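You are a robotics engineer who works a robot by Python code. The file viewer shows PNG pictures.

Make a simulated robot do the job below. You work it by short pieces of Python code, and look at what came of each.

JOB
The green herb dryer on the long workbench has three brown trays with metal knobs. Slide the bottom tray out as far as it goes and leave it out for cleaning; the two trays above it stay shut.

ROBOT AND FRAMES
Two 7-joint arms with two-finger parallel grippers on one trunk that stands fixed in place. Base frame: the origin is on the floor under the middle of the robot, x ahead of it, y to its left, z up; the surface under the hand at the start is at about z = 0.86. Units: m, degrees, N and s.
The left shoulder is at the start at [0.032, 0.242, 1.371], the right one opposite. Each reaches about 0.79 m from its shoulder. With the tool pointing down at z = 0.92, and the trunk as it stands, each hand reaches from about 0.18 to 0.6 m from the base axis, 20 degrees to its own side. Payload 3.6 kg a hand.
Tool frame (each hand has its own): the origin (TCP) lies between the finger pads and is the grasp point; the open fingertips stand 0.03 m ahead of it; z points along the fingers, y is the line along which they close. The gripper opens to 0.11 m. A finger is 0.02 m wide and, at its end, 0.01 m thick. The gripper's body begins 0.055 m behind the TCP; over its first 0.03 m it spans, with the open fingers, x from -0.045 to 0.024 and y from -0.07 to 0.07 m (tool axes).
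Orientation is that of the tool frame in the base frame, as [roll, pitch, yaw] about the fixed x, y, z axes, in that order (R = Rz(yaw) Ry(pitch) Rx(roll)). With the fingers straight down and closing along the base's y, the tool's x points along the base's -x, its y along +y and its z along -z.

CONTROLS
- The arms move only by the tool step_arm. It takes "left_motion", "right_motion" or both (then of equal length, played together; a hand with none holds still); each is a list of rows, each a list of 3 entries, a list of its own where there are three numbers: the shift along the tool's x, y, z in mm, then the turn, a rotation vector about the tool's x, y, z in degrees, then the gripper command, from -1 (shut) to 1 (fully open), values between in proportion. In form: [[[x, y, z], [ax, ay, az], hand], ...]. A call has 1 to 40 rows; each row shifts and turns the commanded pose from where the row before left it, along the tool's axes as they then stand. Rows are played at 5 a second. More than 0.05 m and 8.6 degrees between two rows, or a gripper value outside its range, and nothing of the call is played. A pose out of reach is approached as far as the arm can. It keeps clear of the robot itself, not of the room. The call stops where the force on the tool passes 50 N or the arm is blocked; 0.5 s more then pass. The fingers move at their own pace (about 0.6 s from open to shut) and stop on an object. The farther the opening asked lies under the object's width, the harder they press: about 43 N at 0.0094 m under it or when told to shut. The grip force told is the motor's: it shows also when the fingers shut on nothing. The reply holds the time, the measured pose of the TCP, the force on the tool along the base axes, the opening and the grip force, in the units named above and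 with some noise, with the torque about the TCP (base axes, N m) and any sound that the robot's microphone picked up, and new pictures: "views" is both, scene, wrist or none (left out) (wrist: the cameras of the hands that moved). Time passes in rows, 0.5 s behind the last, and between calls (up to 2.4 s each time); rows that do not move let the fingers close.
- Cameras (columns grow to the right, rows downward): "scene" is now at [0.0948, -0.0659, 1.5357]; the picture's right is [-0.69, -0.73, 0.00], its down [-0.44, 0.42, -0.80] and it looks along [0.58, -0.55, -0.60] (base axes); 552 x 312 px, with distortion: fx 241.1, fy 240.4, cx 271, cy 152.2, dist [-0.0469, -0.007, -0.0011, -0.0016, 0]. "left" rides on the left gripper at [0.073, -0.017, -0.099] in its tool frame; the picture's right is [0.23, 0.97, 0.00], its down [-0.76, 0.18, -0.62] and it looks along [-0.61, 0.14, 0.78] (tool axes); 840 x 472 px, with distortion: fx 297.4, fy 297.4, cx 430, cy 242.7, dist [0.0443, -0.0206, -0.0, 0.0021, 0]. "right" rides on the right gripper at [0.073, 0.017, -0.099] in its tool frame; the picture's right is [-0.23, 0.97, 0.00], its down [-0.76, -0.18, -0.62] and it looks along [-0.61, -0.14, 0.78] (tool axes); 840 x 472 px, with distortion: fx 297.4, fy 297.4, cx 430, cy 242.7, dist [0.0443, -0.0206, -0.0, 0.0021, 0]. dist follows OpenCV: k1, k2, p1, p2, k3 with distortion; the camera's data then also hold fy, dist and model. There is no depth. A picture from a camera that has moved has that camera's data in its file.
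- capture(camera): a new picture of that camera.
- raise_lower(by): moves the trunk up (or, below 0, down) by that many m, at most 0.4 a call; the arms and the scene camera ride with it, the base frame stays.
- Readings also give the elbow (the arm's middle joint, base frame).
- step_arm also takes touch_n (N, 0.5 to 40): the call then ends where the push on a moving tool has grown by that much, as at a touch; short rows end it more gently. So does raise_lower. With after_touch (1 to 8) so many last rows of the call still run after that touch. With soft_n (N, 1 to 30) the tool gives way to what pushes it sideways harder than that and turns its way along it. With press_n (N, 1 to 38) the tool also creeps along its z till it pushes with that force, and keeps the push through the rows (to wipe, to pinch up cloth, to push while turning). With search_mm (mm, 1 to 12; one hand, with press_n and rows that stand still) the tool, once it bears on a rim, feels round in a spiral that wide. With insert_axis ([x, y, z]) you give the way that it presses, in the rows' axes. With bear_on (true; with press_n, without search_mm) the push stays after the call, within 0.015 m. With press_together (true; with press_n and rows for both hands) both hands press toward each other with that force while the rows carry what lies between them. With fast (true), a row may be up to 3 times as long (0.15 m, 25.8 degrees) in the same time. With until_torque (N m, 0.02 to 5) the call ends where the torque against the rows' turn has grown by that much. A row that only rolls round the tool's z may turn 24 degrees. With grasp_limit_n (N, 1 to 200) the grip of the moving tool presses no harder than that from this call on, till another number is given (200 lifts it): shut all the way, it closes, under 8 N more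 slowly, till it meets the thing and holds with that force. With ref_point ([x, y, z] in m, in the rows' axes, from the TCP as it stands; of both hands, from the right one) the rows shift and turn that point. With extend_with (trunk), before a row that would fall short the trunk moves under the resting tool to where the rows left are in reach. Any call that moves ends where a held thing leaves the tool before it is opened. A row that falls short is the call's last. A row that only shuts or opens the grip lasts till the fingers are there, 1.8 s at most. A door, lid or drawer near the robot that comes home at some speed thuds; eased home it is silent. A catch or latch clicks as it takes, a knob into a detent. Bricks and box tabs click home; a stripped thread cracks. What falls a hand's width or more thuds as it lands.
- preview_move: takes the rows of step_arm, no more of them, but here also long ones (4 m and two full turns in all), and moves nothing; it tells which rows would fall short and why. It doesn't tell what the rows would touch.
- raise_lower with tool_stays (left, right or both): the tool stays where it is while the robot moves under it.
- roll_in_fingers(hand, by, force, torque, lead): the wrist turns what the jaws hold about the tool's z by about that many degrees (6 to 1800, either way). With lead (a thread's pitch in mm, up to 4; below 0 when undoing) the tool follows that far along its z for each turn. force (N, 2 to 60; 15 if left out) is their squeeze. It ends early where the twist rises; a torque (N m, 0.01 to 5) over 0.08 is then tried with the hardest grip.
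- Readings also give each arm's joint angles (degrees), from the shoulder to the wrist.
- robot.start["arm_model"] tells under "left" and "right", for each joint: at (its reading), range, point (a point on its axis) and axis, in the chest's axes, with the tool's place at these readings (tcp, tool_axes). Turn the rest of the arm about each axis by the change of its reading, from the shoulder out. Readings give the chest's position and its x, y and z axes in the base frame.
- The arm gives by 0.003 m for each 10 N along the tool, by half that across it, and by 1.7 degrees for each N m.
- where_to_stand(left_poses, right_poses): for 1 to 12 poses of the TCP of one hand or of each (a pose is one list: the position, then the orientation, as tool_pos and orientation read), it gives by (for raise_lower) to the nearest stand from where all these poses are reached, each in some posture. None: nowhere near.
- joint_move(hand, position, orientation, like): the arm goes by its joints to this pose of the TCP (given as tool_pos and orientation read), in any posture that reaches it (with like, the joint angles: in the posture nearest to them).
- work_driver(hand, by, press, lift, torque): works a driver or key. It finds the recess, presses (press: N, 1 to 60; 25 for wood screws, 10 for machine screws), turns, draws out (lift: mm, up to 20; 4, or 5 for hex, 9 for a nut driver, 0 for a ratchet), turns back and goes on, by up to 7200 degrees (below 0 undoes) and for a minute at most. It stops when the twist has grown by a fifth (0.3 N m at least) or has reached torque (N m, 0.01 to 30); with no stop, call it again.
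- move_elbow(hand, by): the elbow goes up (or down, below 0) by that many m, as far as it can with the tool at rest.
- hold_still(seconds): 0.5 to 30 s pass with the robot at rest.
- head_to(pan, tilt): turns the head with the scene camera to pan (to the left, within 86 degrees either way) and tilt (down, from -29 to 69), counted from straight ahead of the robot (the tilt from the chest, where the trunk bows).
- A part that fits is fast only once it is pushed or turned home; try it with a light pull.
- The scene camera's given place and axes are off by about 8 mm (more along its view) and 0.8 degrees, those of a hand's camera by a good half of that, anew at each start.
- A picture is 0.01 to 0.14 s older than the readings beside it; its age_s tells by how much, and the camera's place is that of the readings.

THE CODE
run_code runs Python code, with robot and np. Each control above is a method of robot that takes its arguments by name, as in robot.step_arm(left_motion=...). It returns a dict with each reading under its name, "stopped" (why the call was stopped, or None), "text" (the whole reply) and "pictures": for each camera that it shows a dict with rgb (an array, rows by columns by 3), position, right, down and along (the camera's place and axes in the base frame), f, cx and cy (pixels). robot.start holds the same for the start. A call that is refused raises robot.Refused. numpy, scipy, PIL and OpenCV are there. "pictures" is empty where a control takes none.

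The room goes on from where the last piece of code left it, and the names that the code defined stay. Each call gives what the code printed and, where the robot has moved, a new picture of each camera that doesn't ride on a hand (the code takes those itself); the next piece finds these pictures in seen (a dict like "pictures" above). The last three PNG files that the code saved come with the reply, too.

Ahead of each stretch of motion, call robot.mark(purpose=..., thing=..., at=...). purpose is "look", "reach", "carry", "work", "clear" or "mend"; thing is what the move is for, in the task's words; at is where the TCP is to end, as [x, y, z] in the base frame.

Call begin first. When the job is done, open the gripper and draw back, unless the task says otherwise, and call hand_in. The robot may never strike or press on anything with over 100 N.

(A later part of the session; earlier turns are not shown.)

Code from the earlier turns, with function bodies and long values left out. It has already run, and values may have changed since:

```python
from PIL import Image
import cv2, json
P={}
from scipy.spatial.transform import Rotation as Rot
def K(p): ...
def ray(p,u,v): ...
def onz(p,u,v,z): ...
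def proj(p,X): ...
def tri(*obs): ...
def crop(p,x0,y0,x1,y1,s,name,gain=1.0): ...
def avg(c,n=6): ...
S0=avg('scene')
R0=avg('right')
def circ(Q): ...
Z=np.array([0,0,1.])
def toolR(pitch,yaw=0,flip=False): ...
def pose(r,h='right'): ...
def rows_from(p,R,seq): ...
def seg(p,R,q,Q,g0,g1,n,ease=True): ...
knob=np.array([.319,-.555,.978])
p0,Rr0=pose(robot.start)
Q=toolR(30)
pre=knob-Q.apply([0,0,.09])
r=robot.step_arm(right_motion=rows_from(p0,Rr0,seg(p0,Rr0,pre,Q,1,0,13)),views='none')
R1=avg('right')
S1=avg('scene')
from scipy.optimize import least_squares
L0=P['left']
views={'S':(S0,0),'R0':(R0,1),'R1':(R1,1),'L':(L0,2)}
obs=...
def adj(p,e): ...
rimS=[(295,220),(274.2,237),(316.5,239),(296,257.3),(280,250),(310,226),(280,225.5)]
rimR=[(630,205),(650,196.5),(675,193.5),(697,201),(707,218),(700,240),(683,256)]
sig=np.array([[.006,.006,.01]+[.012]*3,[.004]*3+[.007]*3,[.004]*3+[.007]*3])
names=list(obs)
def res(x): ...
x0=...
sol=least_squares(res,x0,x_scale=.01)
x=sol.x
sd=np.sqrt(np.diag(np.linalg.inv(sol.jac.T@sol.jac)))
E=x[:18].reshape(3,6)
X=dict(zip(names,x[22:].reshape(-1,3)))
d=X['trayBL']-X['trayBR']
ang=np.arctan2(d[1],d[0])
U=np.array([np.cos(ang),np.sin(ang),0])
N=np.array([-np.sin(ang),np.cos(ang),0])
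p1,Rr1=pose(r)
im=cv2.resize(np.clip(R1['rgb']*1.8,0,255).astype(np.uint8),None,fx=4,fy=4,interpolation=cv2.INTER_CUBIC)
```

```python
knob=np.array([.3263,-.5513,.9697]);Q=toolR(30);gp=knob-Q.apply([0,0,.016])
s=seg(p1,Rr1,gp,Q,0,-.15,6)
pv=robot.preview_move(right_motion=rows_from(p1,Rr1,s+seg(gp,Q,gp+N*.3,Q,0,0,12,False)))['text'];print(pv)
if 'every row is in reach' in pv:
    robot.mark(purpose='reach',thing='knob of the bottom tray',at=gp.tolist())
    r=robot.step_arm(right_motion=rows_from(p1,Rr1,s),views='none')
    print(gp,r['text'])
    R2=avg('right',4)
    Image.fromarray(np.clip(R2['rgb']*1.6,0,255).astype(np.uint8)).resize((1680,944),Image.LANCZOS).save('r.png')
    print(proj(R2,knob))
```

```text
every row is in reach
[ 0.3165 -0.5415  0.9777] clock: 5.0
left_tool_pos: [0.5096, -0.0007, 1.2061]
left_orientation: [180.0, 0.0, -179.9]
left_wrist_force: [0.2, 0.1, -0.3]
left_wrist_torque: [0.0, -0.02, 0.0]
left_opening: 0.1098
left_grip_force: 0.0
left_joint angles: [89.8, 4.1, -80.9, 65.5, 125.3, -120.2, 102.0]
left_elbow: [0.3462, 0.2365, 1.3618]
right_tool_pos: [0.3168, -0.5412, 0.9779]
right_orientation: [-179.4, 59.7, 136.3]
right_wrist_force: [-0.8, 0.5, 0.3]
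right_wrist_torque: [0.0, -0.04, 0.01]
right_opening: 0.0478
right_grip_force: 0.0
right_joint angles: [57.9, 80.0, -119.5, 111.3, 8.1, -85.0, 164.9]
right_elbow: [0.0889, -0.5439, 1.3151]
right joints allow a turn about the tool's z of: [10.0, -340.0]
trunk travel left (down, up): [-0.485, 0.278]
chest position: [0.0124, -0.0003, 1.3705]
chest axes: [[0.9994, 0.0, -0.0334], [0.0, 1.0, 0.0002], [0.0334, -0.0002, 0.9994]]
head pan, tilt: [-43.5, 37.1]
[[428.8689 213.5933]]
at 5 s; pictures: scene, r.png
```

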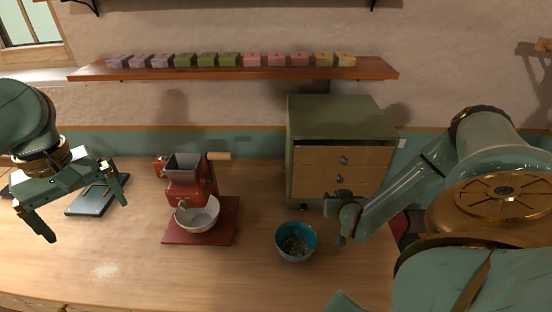

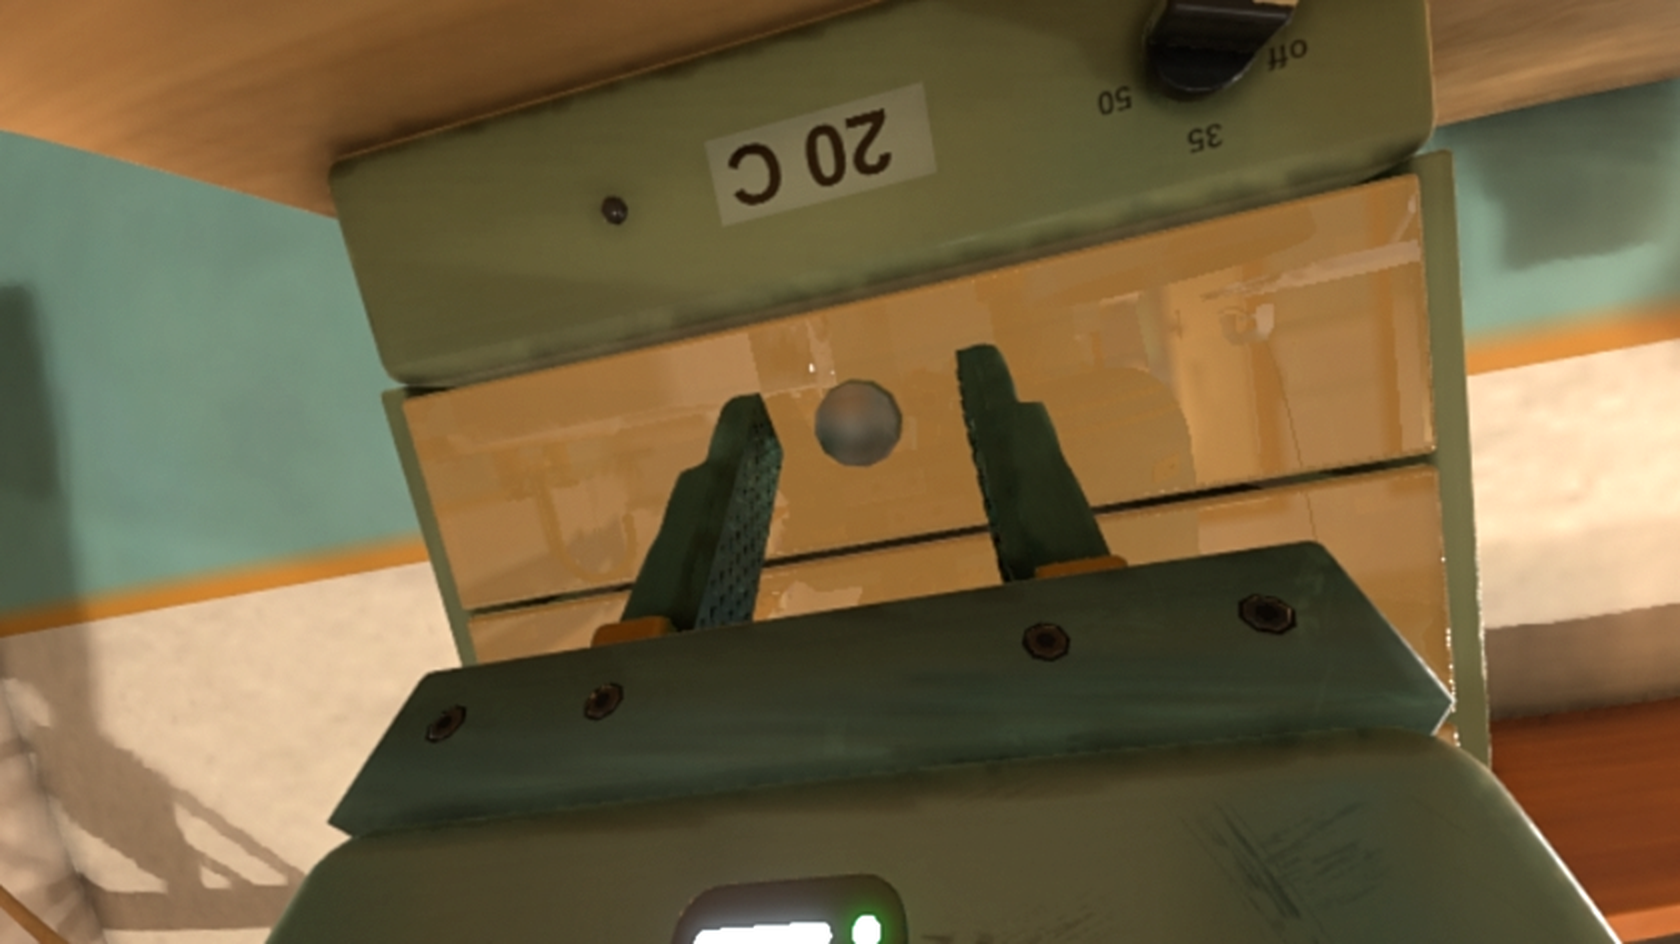

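```python
def brief(r):
    print({k:r[k] for k in ['stopped','clock','right_tool_pos','right_orientation','right_wrist_force','right_wrist_torque','right_opening','right_grip_force','right_joint angles']})
    print('UNZ pos',(np.array(r['right_tool_pos'])-gp)@np.c_[U,N,Z],'F',np.array(r['right_wrist_force'])@np.c_[U,N,Z])
    print([l for l in r['text'].split('\n') if not l.startswith(('left_','right_','chest','head','trunk','clock'))])
robot.mark(purpose='reach',thing='knob of the bottom tray',at=gp.tolist())
r=robot.step_arm(right_motion=[[[0,0,0],[0,0,0],-1]],views='none');brief(r)
if .012<r['right_opening']<.026:
    robot.mark(purpose='work',thing='bottom tray',at=(gp+N*.07).tolist())
    dn=Q.inv().apply(N)
    r=robot.step_arm(right_motion=[[(dn*5).tolist(),[0,0,0],-1]]*14,touch_n=18,views='none');brief(r)
R3=avg('right',6);S3=avg('scene',6)
Image.fromarray(np.clip(R3['rgb']*1.6,0,255).astype(np.uint8)).resize((1680,944),Image.LANCZOS).save('r.png')
crop(S3,245,85,445,300,6,'s.png',1.4)
```

```text
{'stopped': None, 'clock': 5.5, 'right_tool_pos': [0.3158, -0.5428, 0.9767], 'right_orientation': [-179.2, 59.6, 135.9], 'right_wrist_force': [0.8, -0.9, 1.7], 'right_wrist_torque': [-0.11, 0.02, -0.13], 'right_opening': 0.0214, 'right_grip_force': 43.3, 'right_joint angles': [57.8, 79.9, -119.4, 111.2, 8.7, -85.4, 165.1]}
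UNZ pos [-0.0014 -0.0004 -0.001 ] F [-0.0757 -1.2018  1.7   ]
["right joints allow a turn about the tool's z of: [10.0, -340.0]"]
{'stopped': None, 'clock': 8.8, 'right_tool_pos': [0.268, -0.4933, 0.9766], 'right_orientation': [-179.1, 59.8, 135.9], 'right_wrist_force': [-0.2, -2.4, -0.7], 'right_wrist_torque': [-0.24, 0.13, -0.44], 'right_opening': 0.0214, 'right_grip_force': 42.2, 'right_joint angles': [40.7, 79.2, -108.6, 120.7, 10.5, -101.6, 172.2]}
UNZ pos [ 0.0001  0.0684 -0.0011] F [-1.8449 -1.548  -0.7   ]
["right joints allow a turn about the tool's z of: [0.0, -350.0]"]
at 9 s; pictures: scene, r.png, s.png
```

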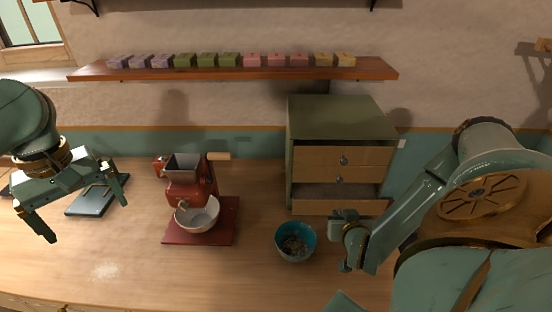

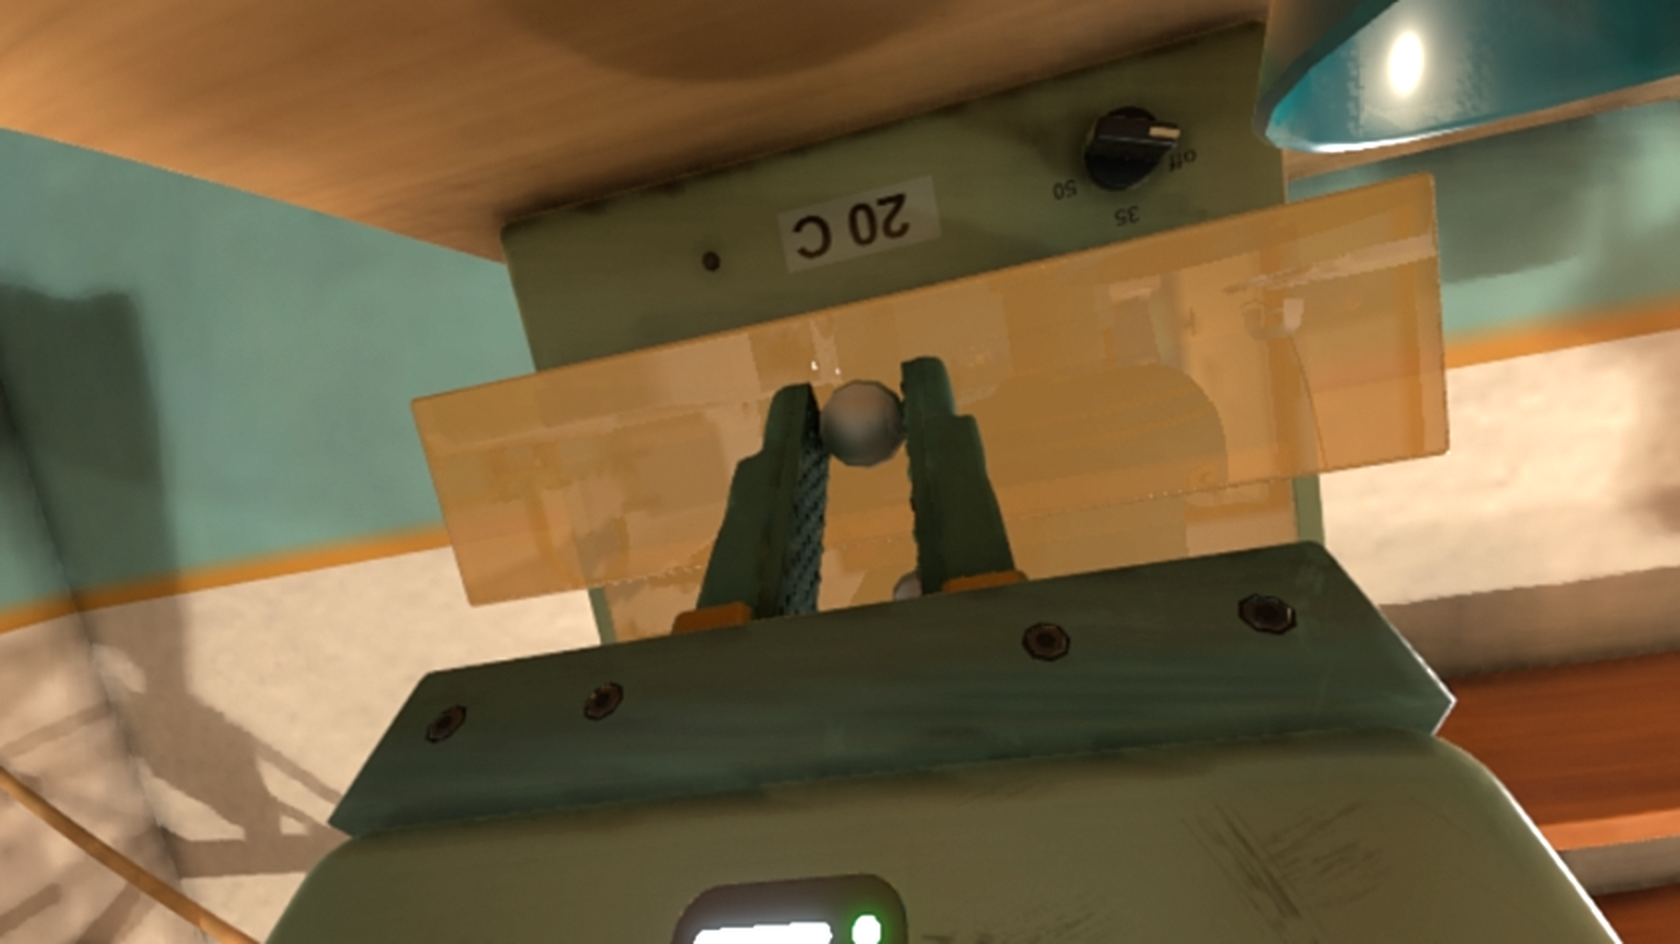

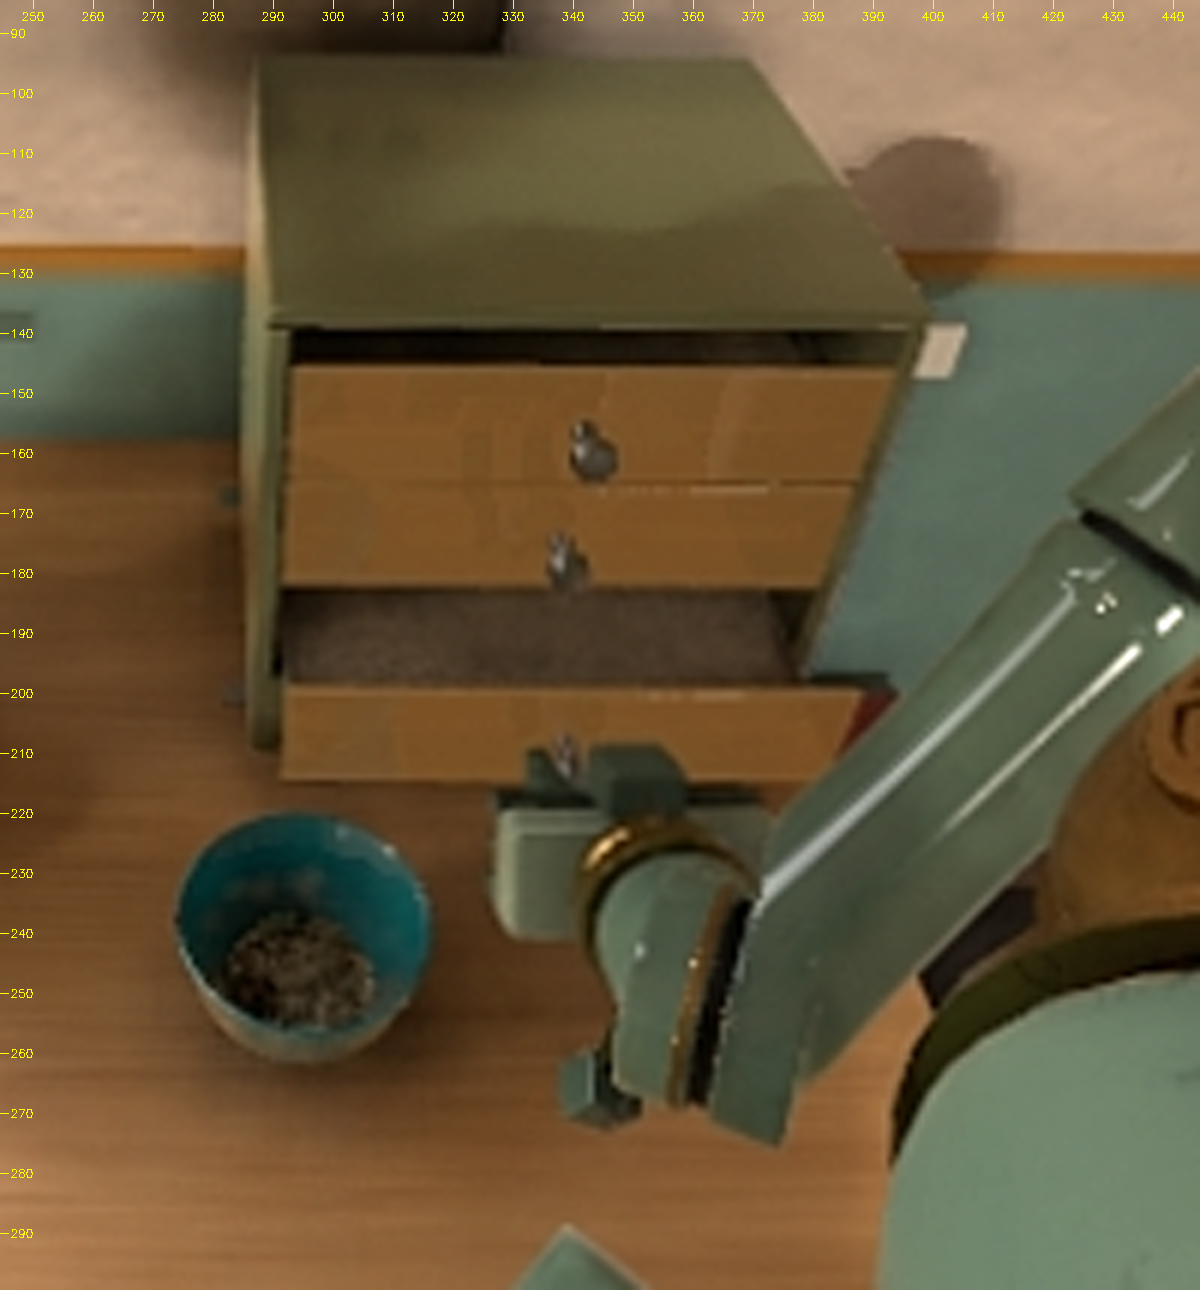

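```python
V=adj(R3,E[1]);B=x[18:22]
def onN(p,u,v,n):
    o,d=ray(p,u,v);return o+d*((X['trayBR']+N*n-o)@N)/(d@N)
print('tray',onN(V,716,86.3,.0688),onN(V,206,200,.0688),onN(V,650,100.3,.0688))
for q in [(715,68.5),(665,75),(640,72),(750,59),(800,45),(660,22),(690,0)]:
    o,d=ray(V,*q);a=d[:2]@d[:2];b=2*d[:2]@(o[:2]-B[:2]);c=((o[:2]-B[:2])**2).sum()-B[3]**2
    D=b*b-4*a*c
    print(q,[(o+d*(-b+s*np.sqrt(max(D,0)))/(2*a))[2].round(4) for s in(-1,1)],D>0)
print(V['position'])
print(robot.preview_move(right_motion=[[(dn*6).tolist(),[0,0,0],-1]]*40)['text'])
```

```text
tray [ 0.3897 -0.4236  0.938 ] [ 0.1989 -0.616   0.9385] [ 0.3703 -0.4431  0.9376]
(715, 68.5) [np.float64(0.9485), np.float64(0.9339)] True
(665, 75) [np.float64(0.9445), np.float64(0.9336)] True
(640, 72) [np.float64(0.9388), np.float64(0.9335)] True
(750, 59) [np.float64(0.9495), np.float64(0.9332)] True
(800, 45) [np.float64(0.9502), np.float64(0.9326)] True
(660, 22) [np.float64(0.9318), np.float64(0.9142)] True
(690, 0) [np.float64(0.9324), np.float64(0.9067)] True
[ 0.1897 -0.3922  0.9643]
every row is in reach
at 9 s; pictures: scene
```

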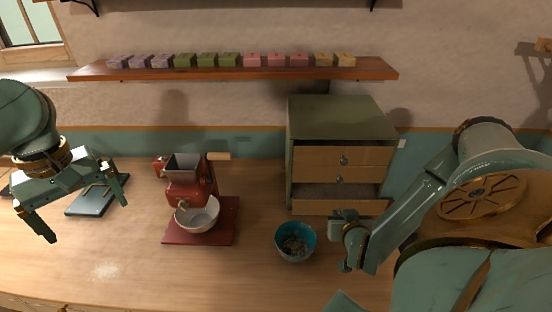

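```python
robot.mark(purpose='work',thing='bottom tray',at=(gp+N*.25).tolist())
r=robot.step_arm(right_motion=[[(dn*5).tolist(),[0,0,0],-1]]*36,touch_n=10,views='none');brief(r)
R4=avg('right',4);S4=avg('scene',6)
Image.fromarray(np.clip(R4['rgb']*1.6,0,255).astype(np.uint8)).resize((1680,944),Image.LANCZOS).save('r.png')
crop(S4,245,85,445,312,6,'s.png',1.4)
```

```text
{'stopped': "stopped in row 27 (right hand): the force on the tool changed by as much as was asked; the commanded pose now lies on the row's line, as far along as the tool got", 'clock': 14.6, 'right_tool_pos': [0.1813, -0.4079, 0.9781], 'right_orientation': [-179.3, 59.8, 135.8], 'right_wrist_force': [1.3, 0.7, 0.3], 'right_wrist_torque': [-0.1, -0.14, -0.04], 'right_opening': 0.0214, 'right_grip_force': 42.8, 'right_joint angles': [-16.4, 68.5, -62.1, 130.8, 2.4, -122.3, 171.9]}
UNZ pos [-0.0003  0.1901  0.0004] F [ 1.4124 -0.4301  0.3   ]
["right joints allow a turn about the tool's z of: [110.0, -360.0]", "stopped in row 27 (right hand): the force on the tool changed by as much as was asked; the commanded pose now lies on the row's line, as far along as the tool got"]
at 15 s; pictures: scene, r.png, s.png
```

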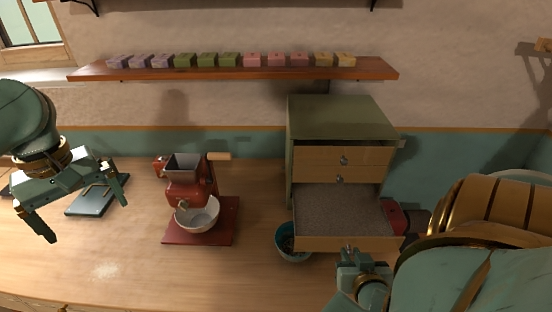

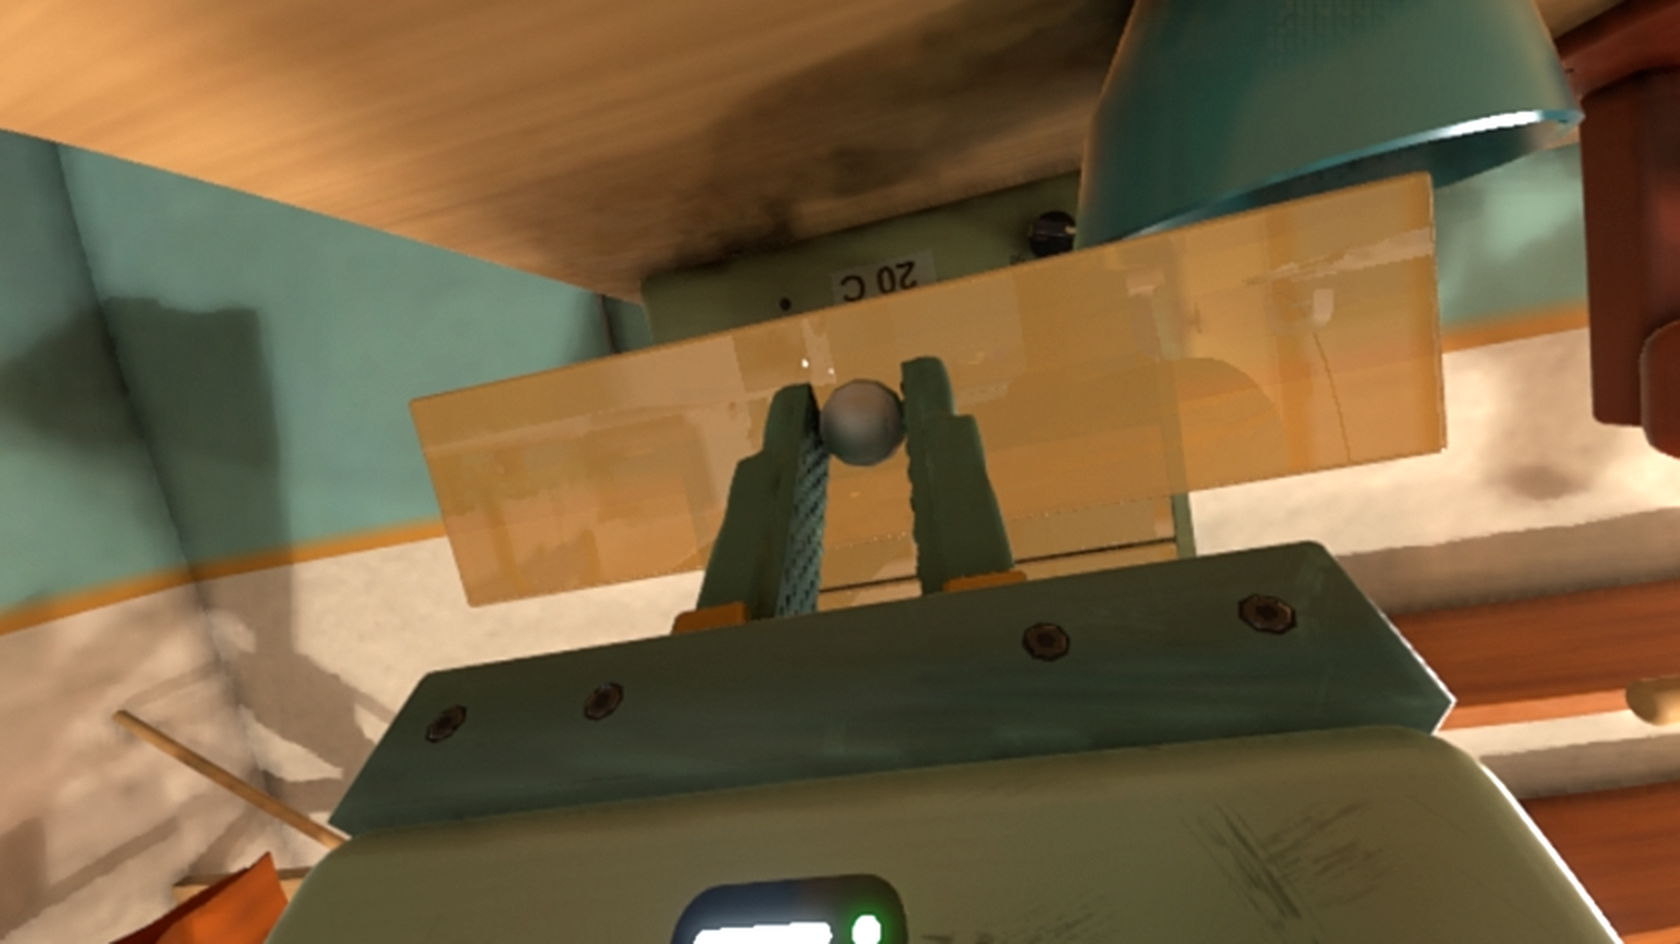

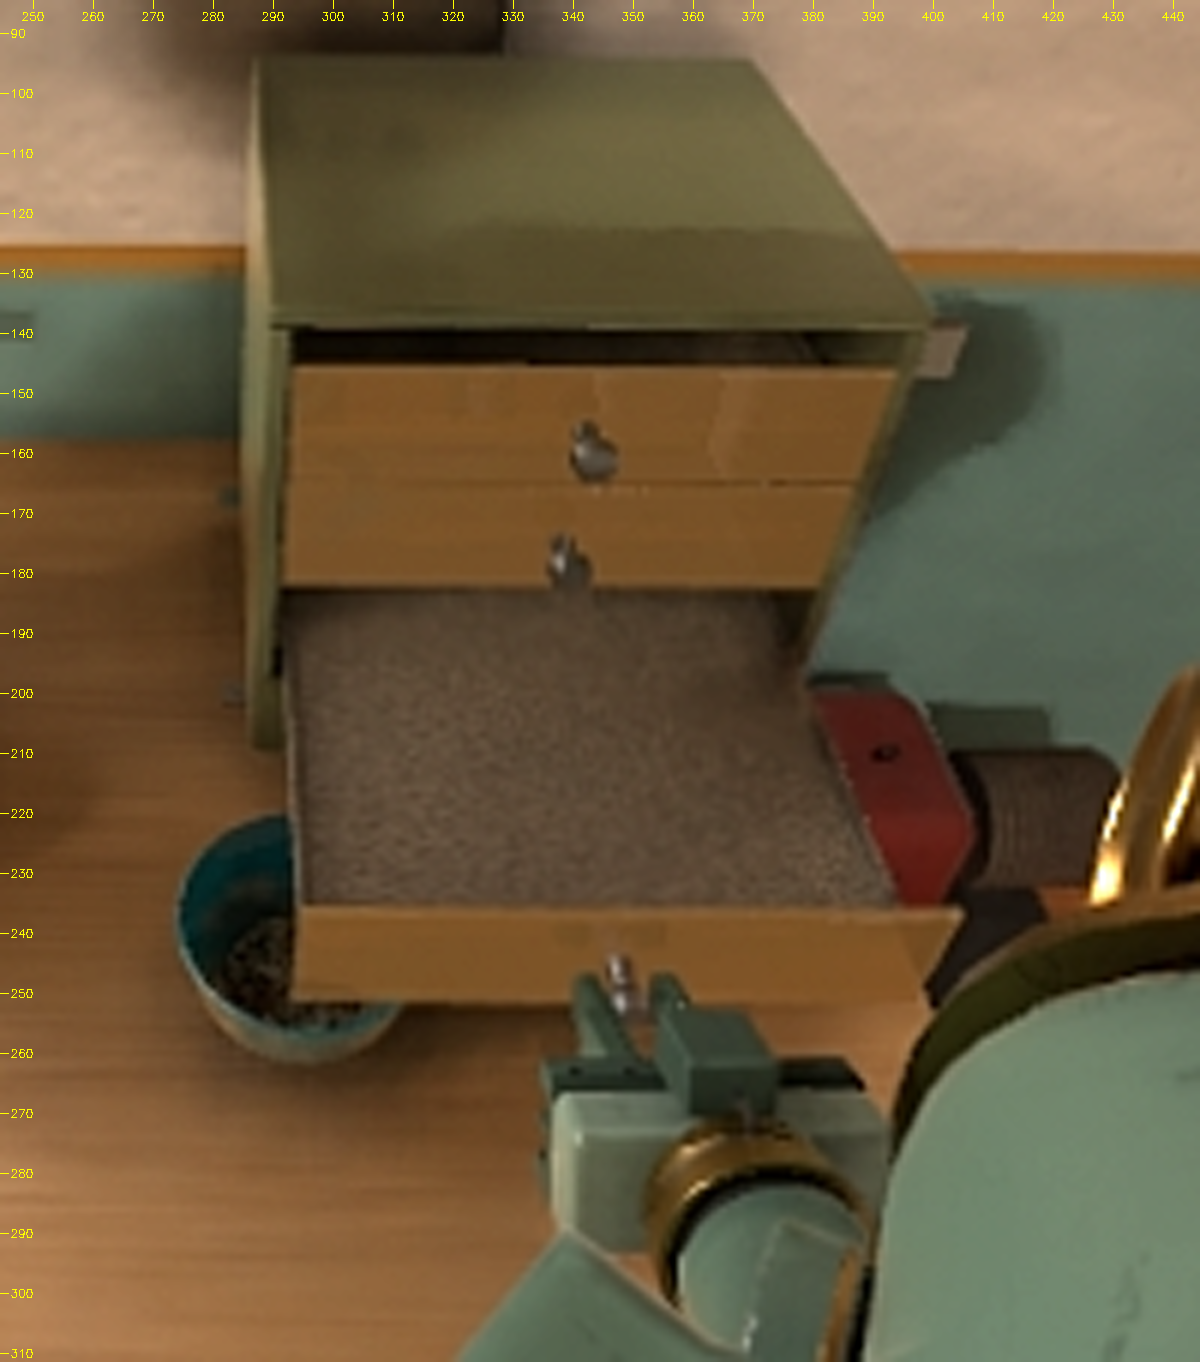

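```python
p4,Rr4=pose(r)
robot.mark(purpose='work',thing='bottom tray',at=(p4+N*.004).tolist())
r=robot.step_arm(right_motion=[[(dn*1.4).tolist(),[0,0,0],-1]]*3+[[[0,0,0],[0,0,0],-1]]*2,views='wrist');brief(r)
```

```text
{'stopped': None, 'clock': 15.8, 'right_tool_pos': [0.1813, -0.4079, 0.9782], 'right_orientation': [-179.3, 59.8, 135.8], 'right_wrist_force': [6.0, -6.5, -0.4], 'right_wrist_torque': [0.01, 0.0, -0.08], 'right_opening': 0.0214, 'right_grip_force': 42.5, 'right_joint angles': [-19.8, 67.9, -58.2, 131.0, 0.8, -121.0, 169.9]}
UNZ pos [-0.0003  0.1901  0.0005] F [-0.3904 -8.8373 -0.4   ]
["right joints allow a turn about the tool's z of: [110.0, -360.0]"]
at 16 s; pictures: scene
```

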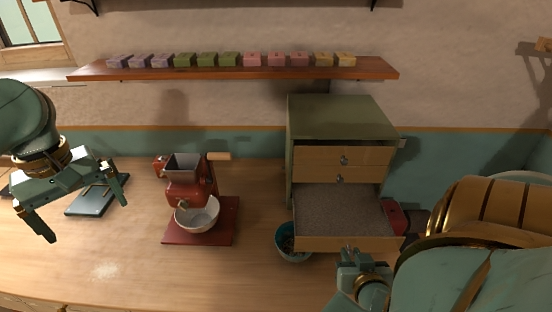

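```python
p5,Rr5=pose(r);end=p5+N*.065+Z*.06-U*.015
mid=p5-Q.apply([0,0,.035])
s=[(p5,Q,0.0),(p5-Q.apply([0,0,.014]),Q,.3),(mid,Q,.6)]+seg(mid,Q,end,Q,1,1,3,False)
rows=rows_from(p5,Q,s);pv=robot.preview_move(right_motion=rows)['text'];print(pv)
if 'every row is in reach' in pv:
    robot.mark(purpose='clear',thing='knob of the bottom tray',at=end.tolist())
    r=robot.step_arm(right_motion=rows,views='none');brief(r)
    R5=avg('right',4);S5=avg('scene',6)
    Image.fromarray(np.clip(R5['rgb']*1.4,0,255).astype(np.uint8)).resize((1680,944),Image.LANCZOS).save('r.png')
    crop(S5,245,85,445,312,6,'s.png',1.4)
```

```text
right hand would fall short: row 6 (row 6: joint 4 at its end (1 is at the shoulder); short by 0.004 m and 0.0 degrees; the last pose is in reach with the trunk moved by 0.05 m; with extend_with the robot looks for a place from which the rows are in reach)
at 16 s; pictures: scene
```

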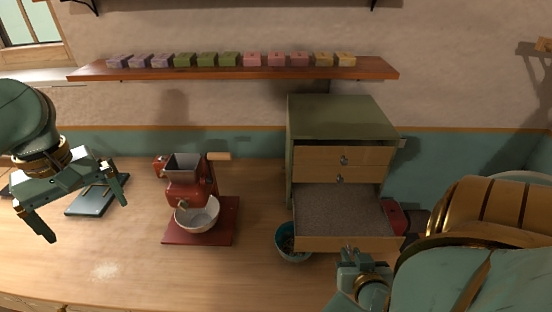

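```python
end=p5+N*.08+Z*.025-U*.015
mid=p5+N*.035+Z*.011
s=[(p5,Q,0.0),(p5+(mid-p5)*.4,Q,.3),(mid,Q,.6)]+seg(mid,Q,end,Q,1,1,3,False)
rows=rows_from(p5,Q,s);pv=robot.preview_move(right_motion=rows)['text'];print(pv)
if 'every row is in reach' in pv:
    robot.mark(purpose='clear',thing='knob of the bottom tray',at=end.tolist())
    r=robot.step_arm(right_motion=rows,views='none');brief(r)
    R5=avg('right',4);S5=avg('scene',6)
    Image.fromarray(np.clip(R5['rgb']*1.4,0,255).astype(np.uint8)).resize((1680,944),Image.LANCZOS).save('r.png')
    crop(S5,245,85,445,312,6,'s.png',1.4)
```

```text
every row is in reach
{'stopped': None, 'clock': 18.1, 'right_tool_pos': [0.1111, -0.3595, 1.0035], 'right_orientation': [-179.2, 59.5, 135.8], 'right_wrist_force': [-0.7, -0.4, -0.6], 'right_wrist_torque': [-0.01, 0.03, 0.03], 'right_opening': 0.1102, 'right_grip_force': 0.0, 'right_joint angles': [-44.5, 56.5, -46.3, 137.5, -16.8, -124.1, 163.0]}
UNZ pos [-0.0153  0.274   0.0258] F [-0.7769  0.2154 -0.6   ]
["right joints allow a turn about the tool's z of: [40.0, -360.0]"]
at 18 s; pictures: scene, r.png, s.png
```

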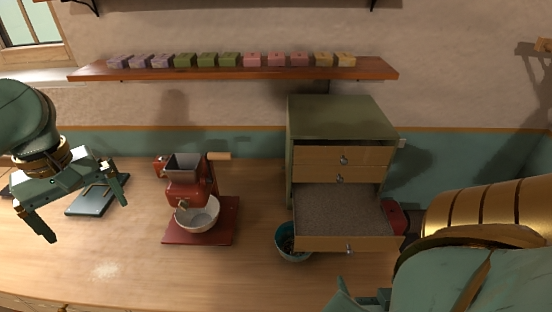

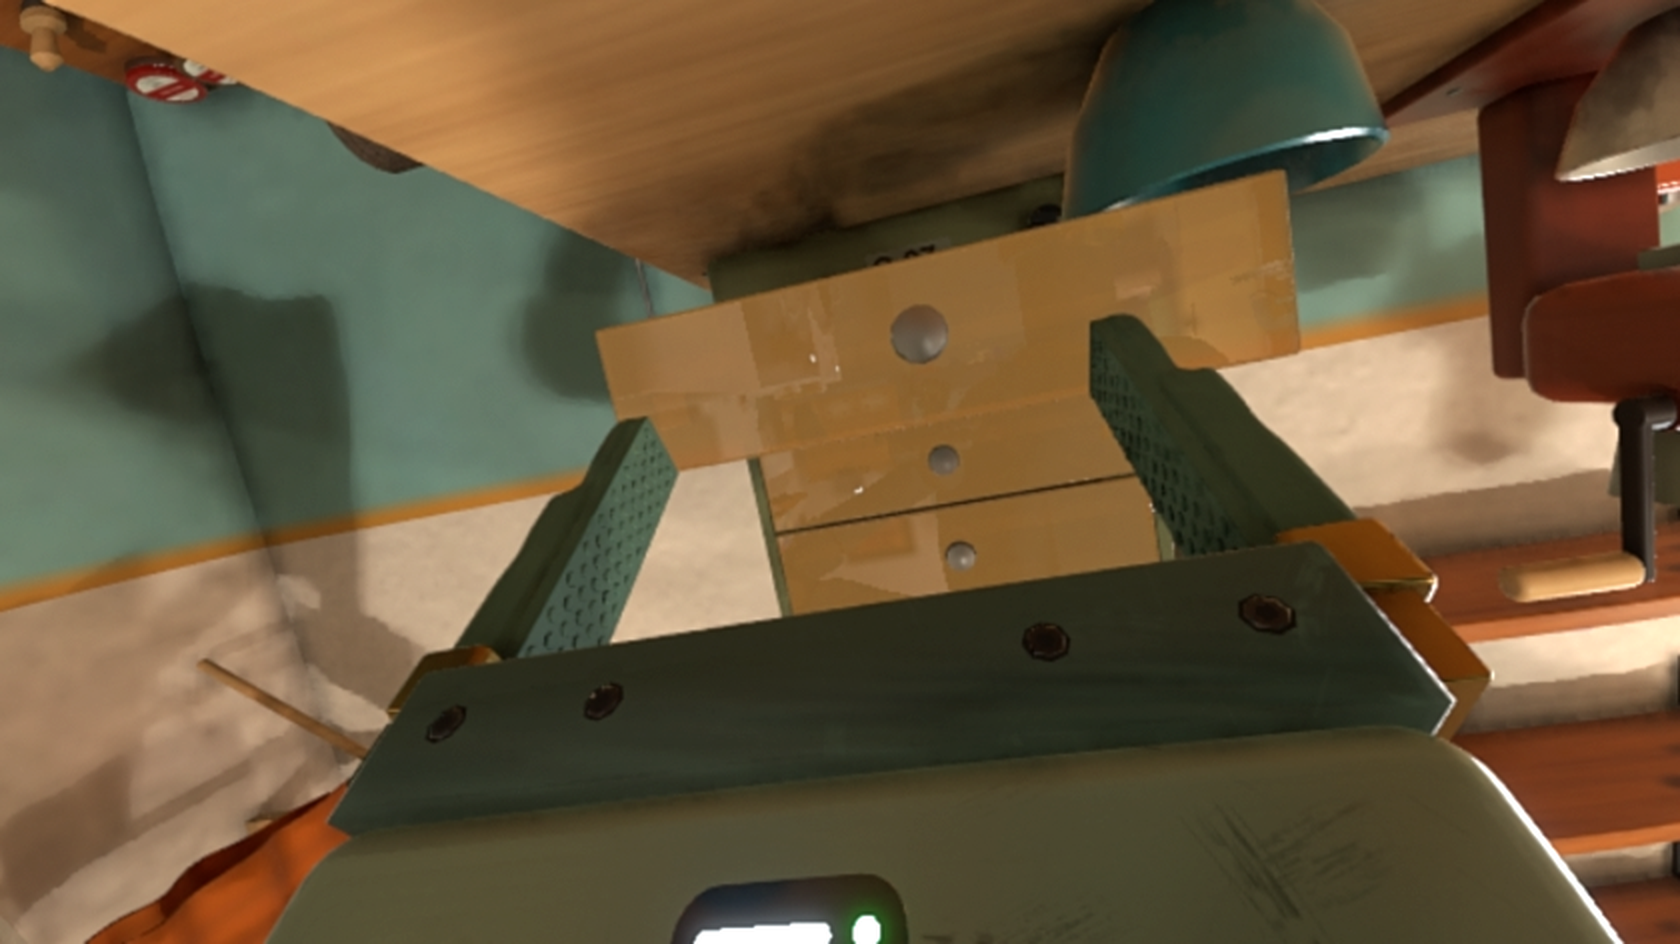

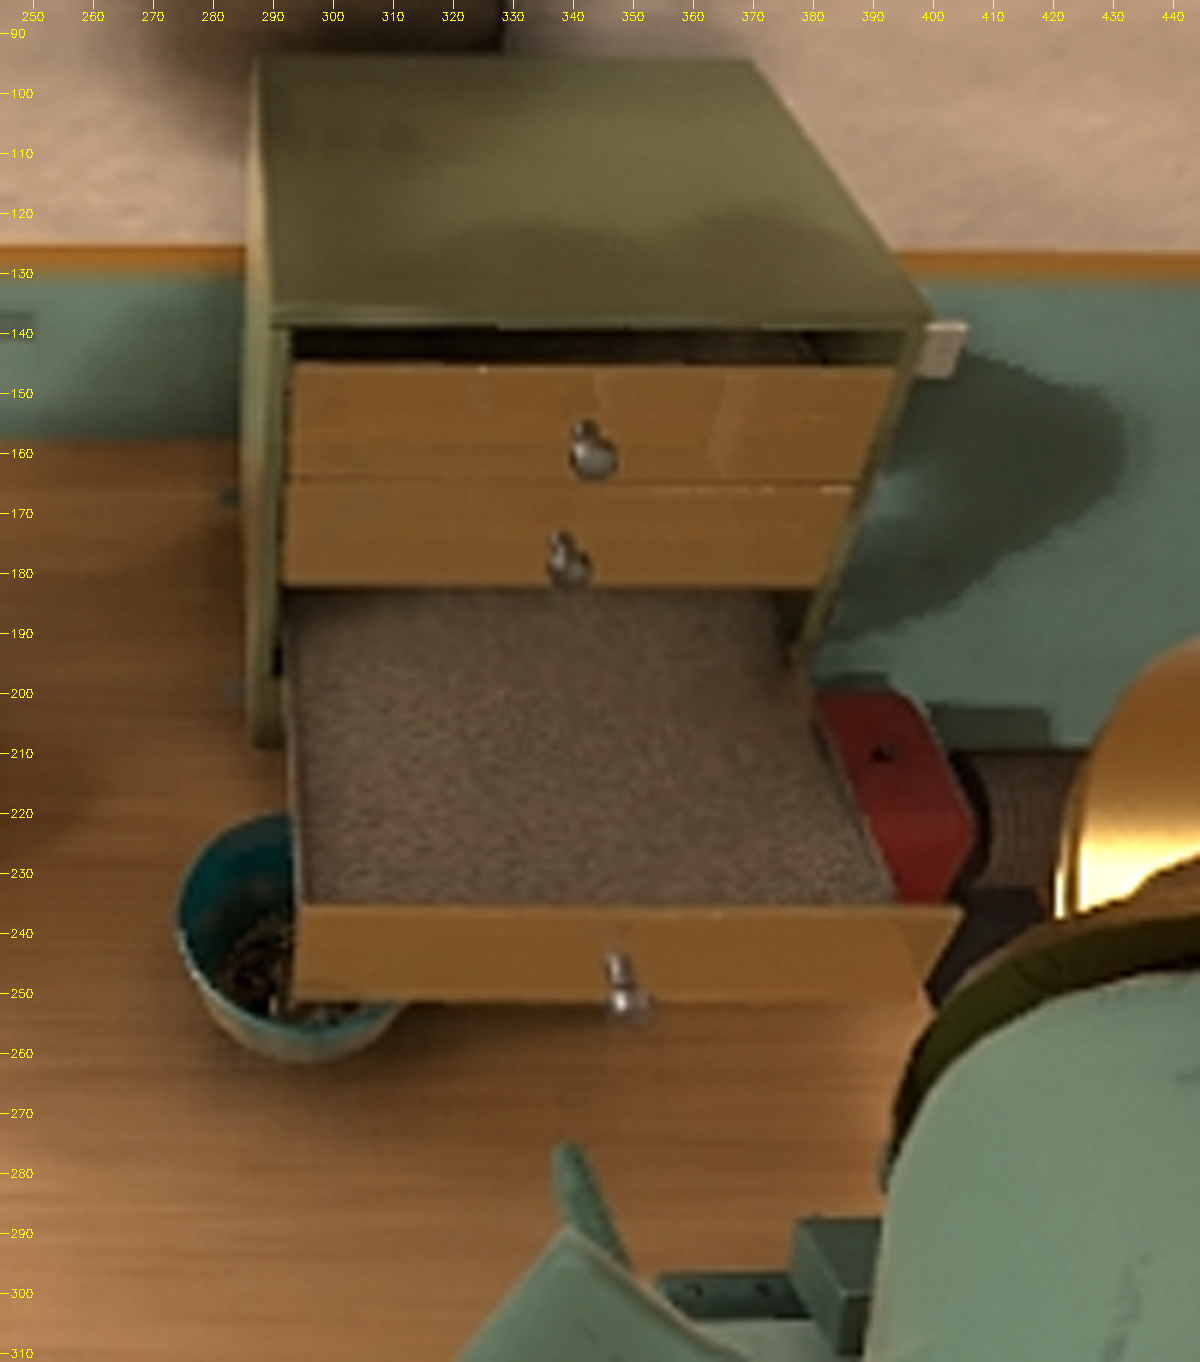

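Request:
hand_in()

```text
Handed in.
```

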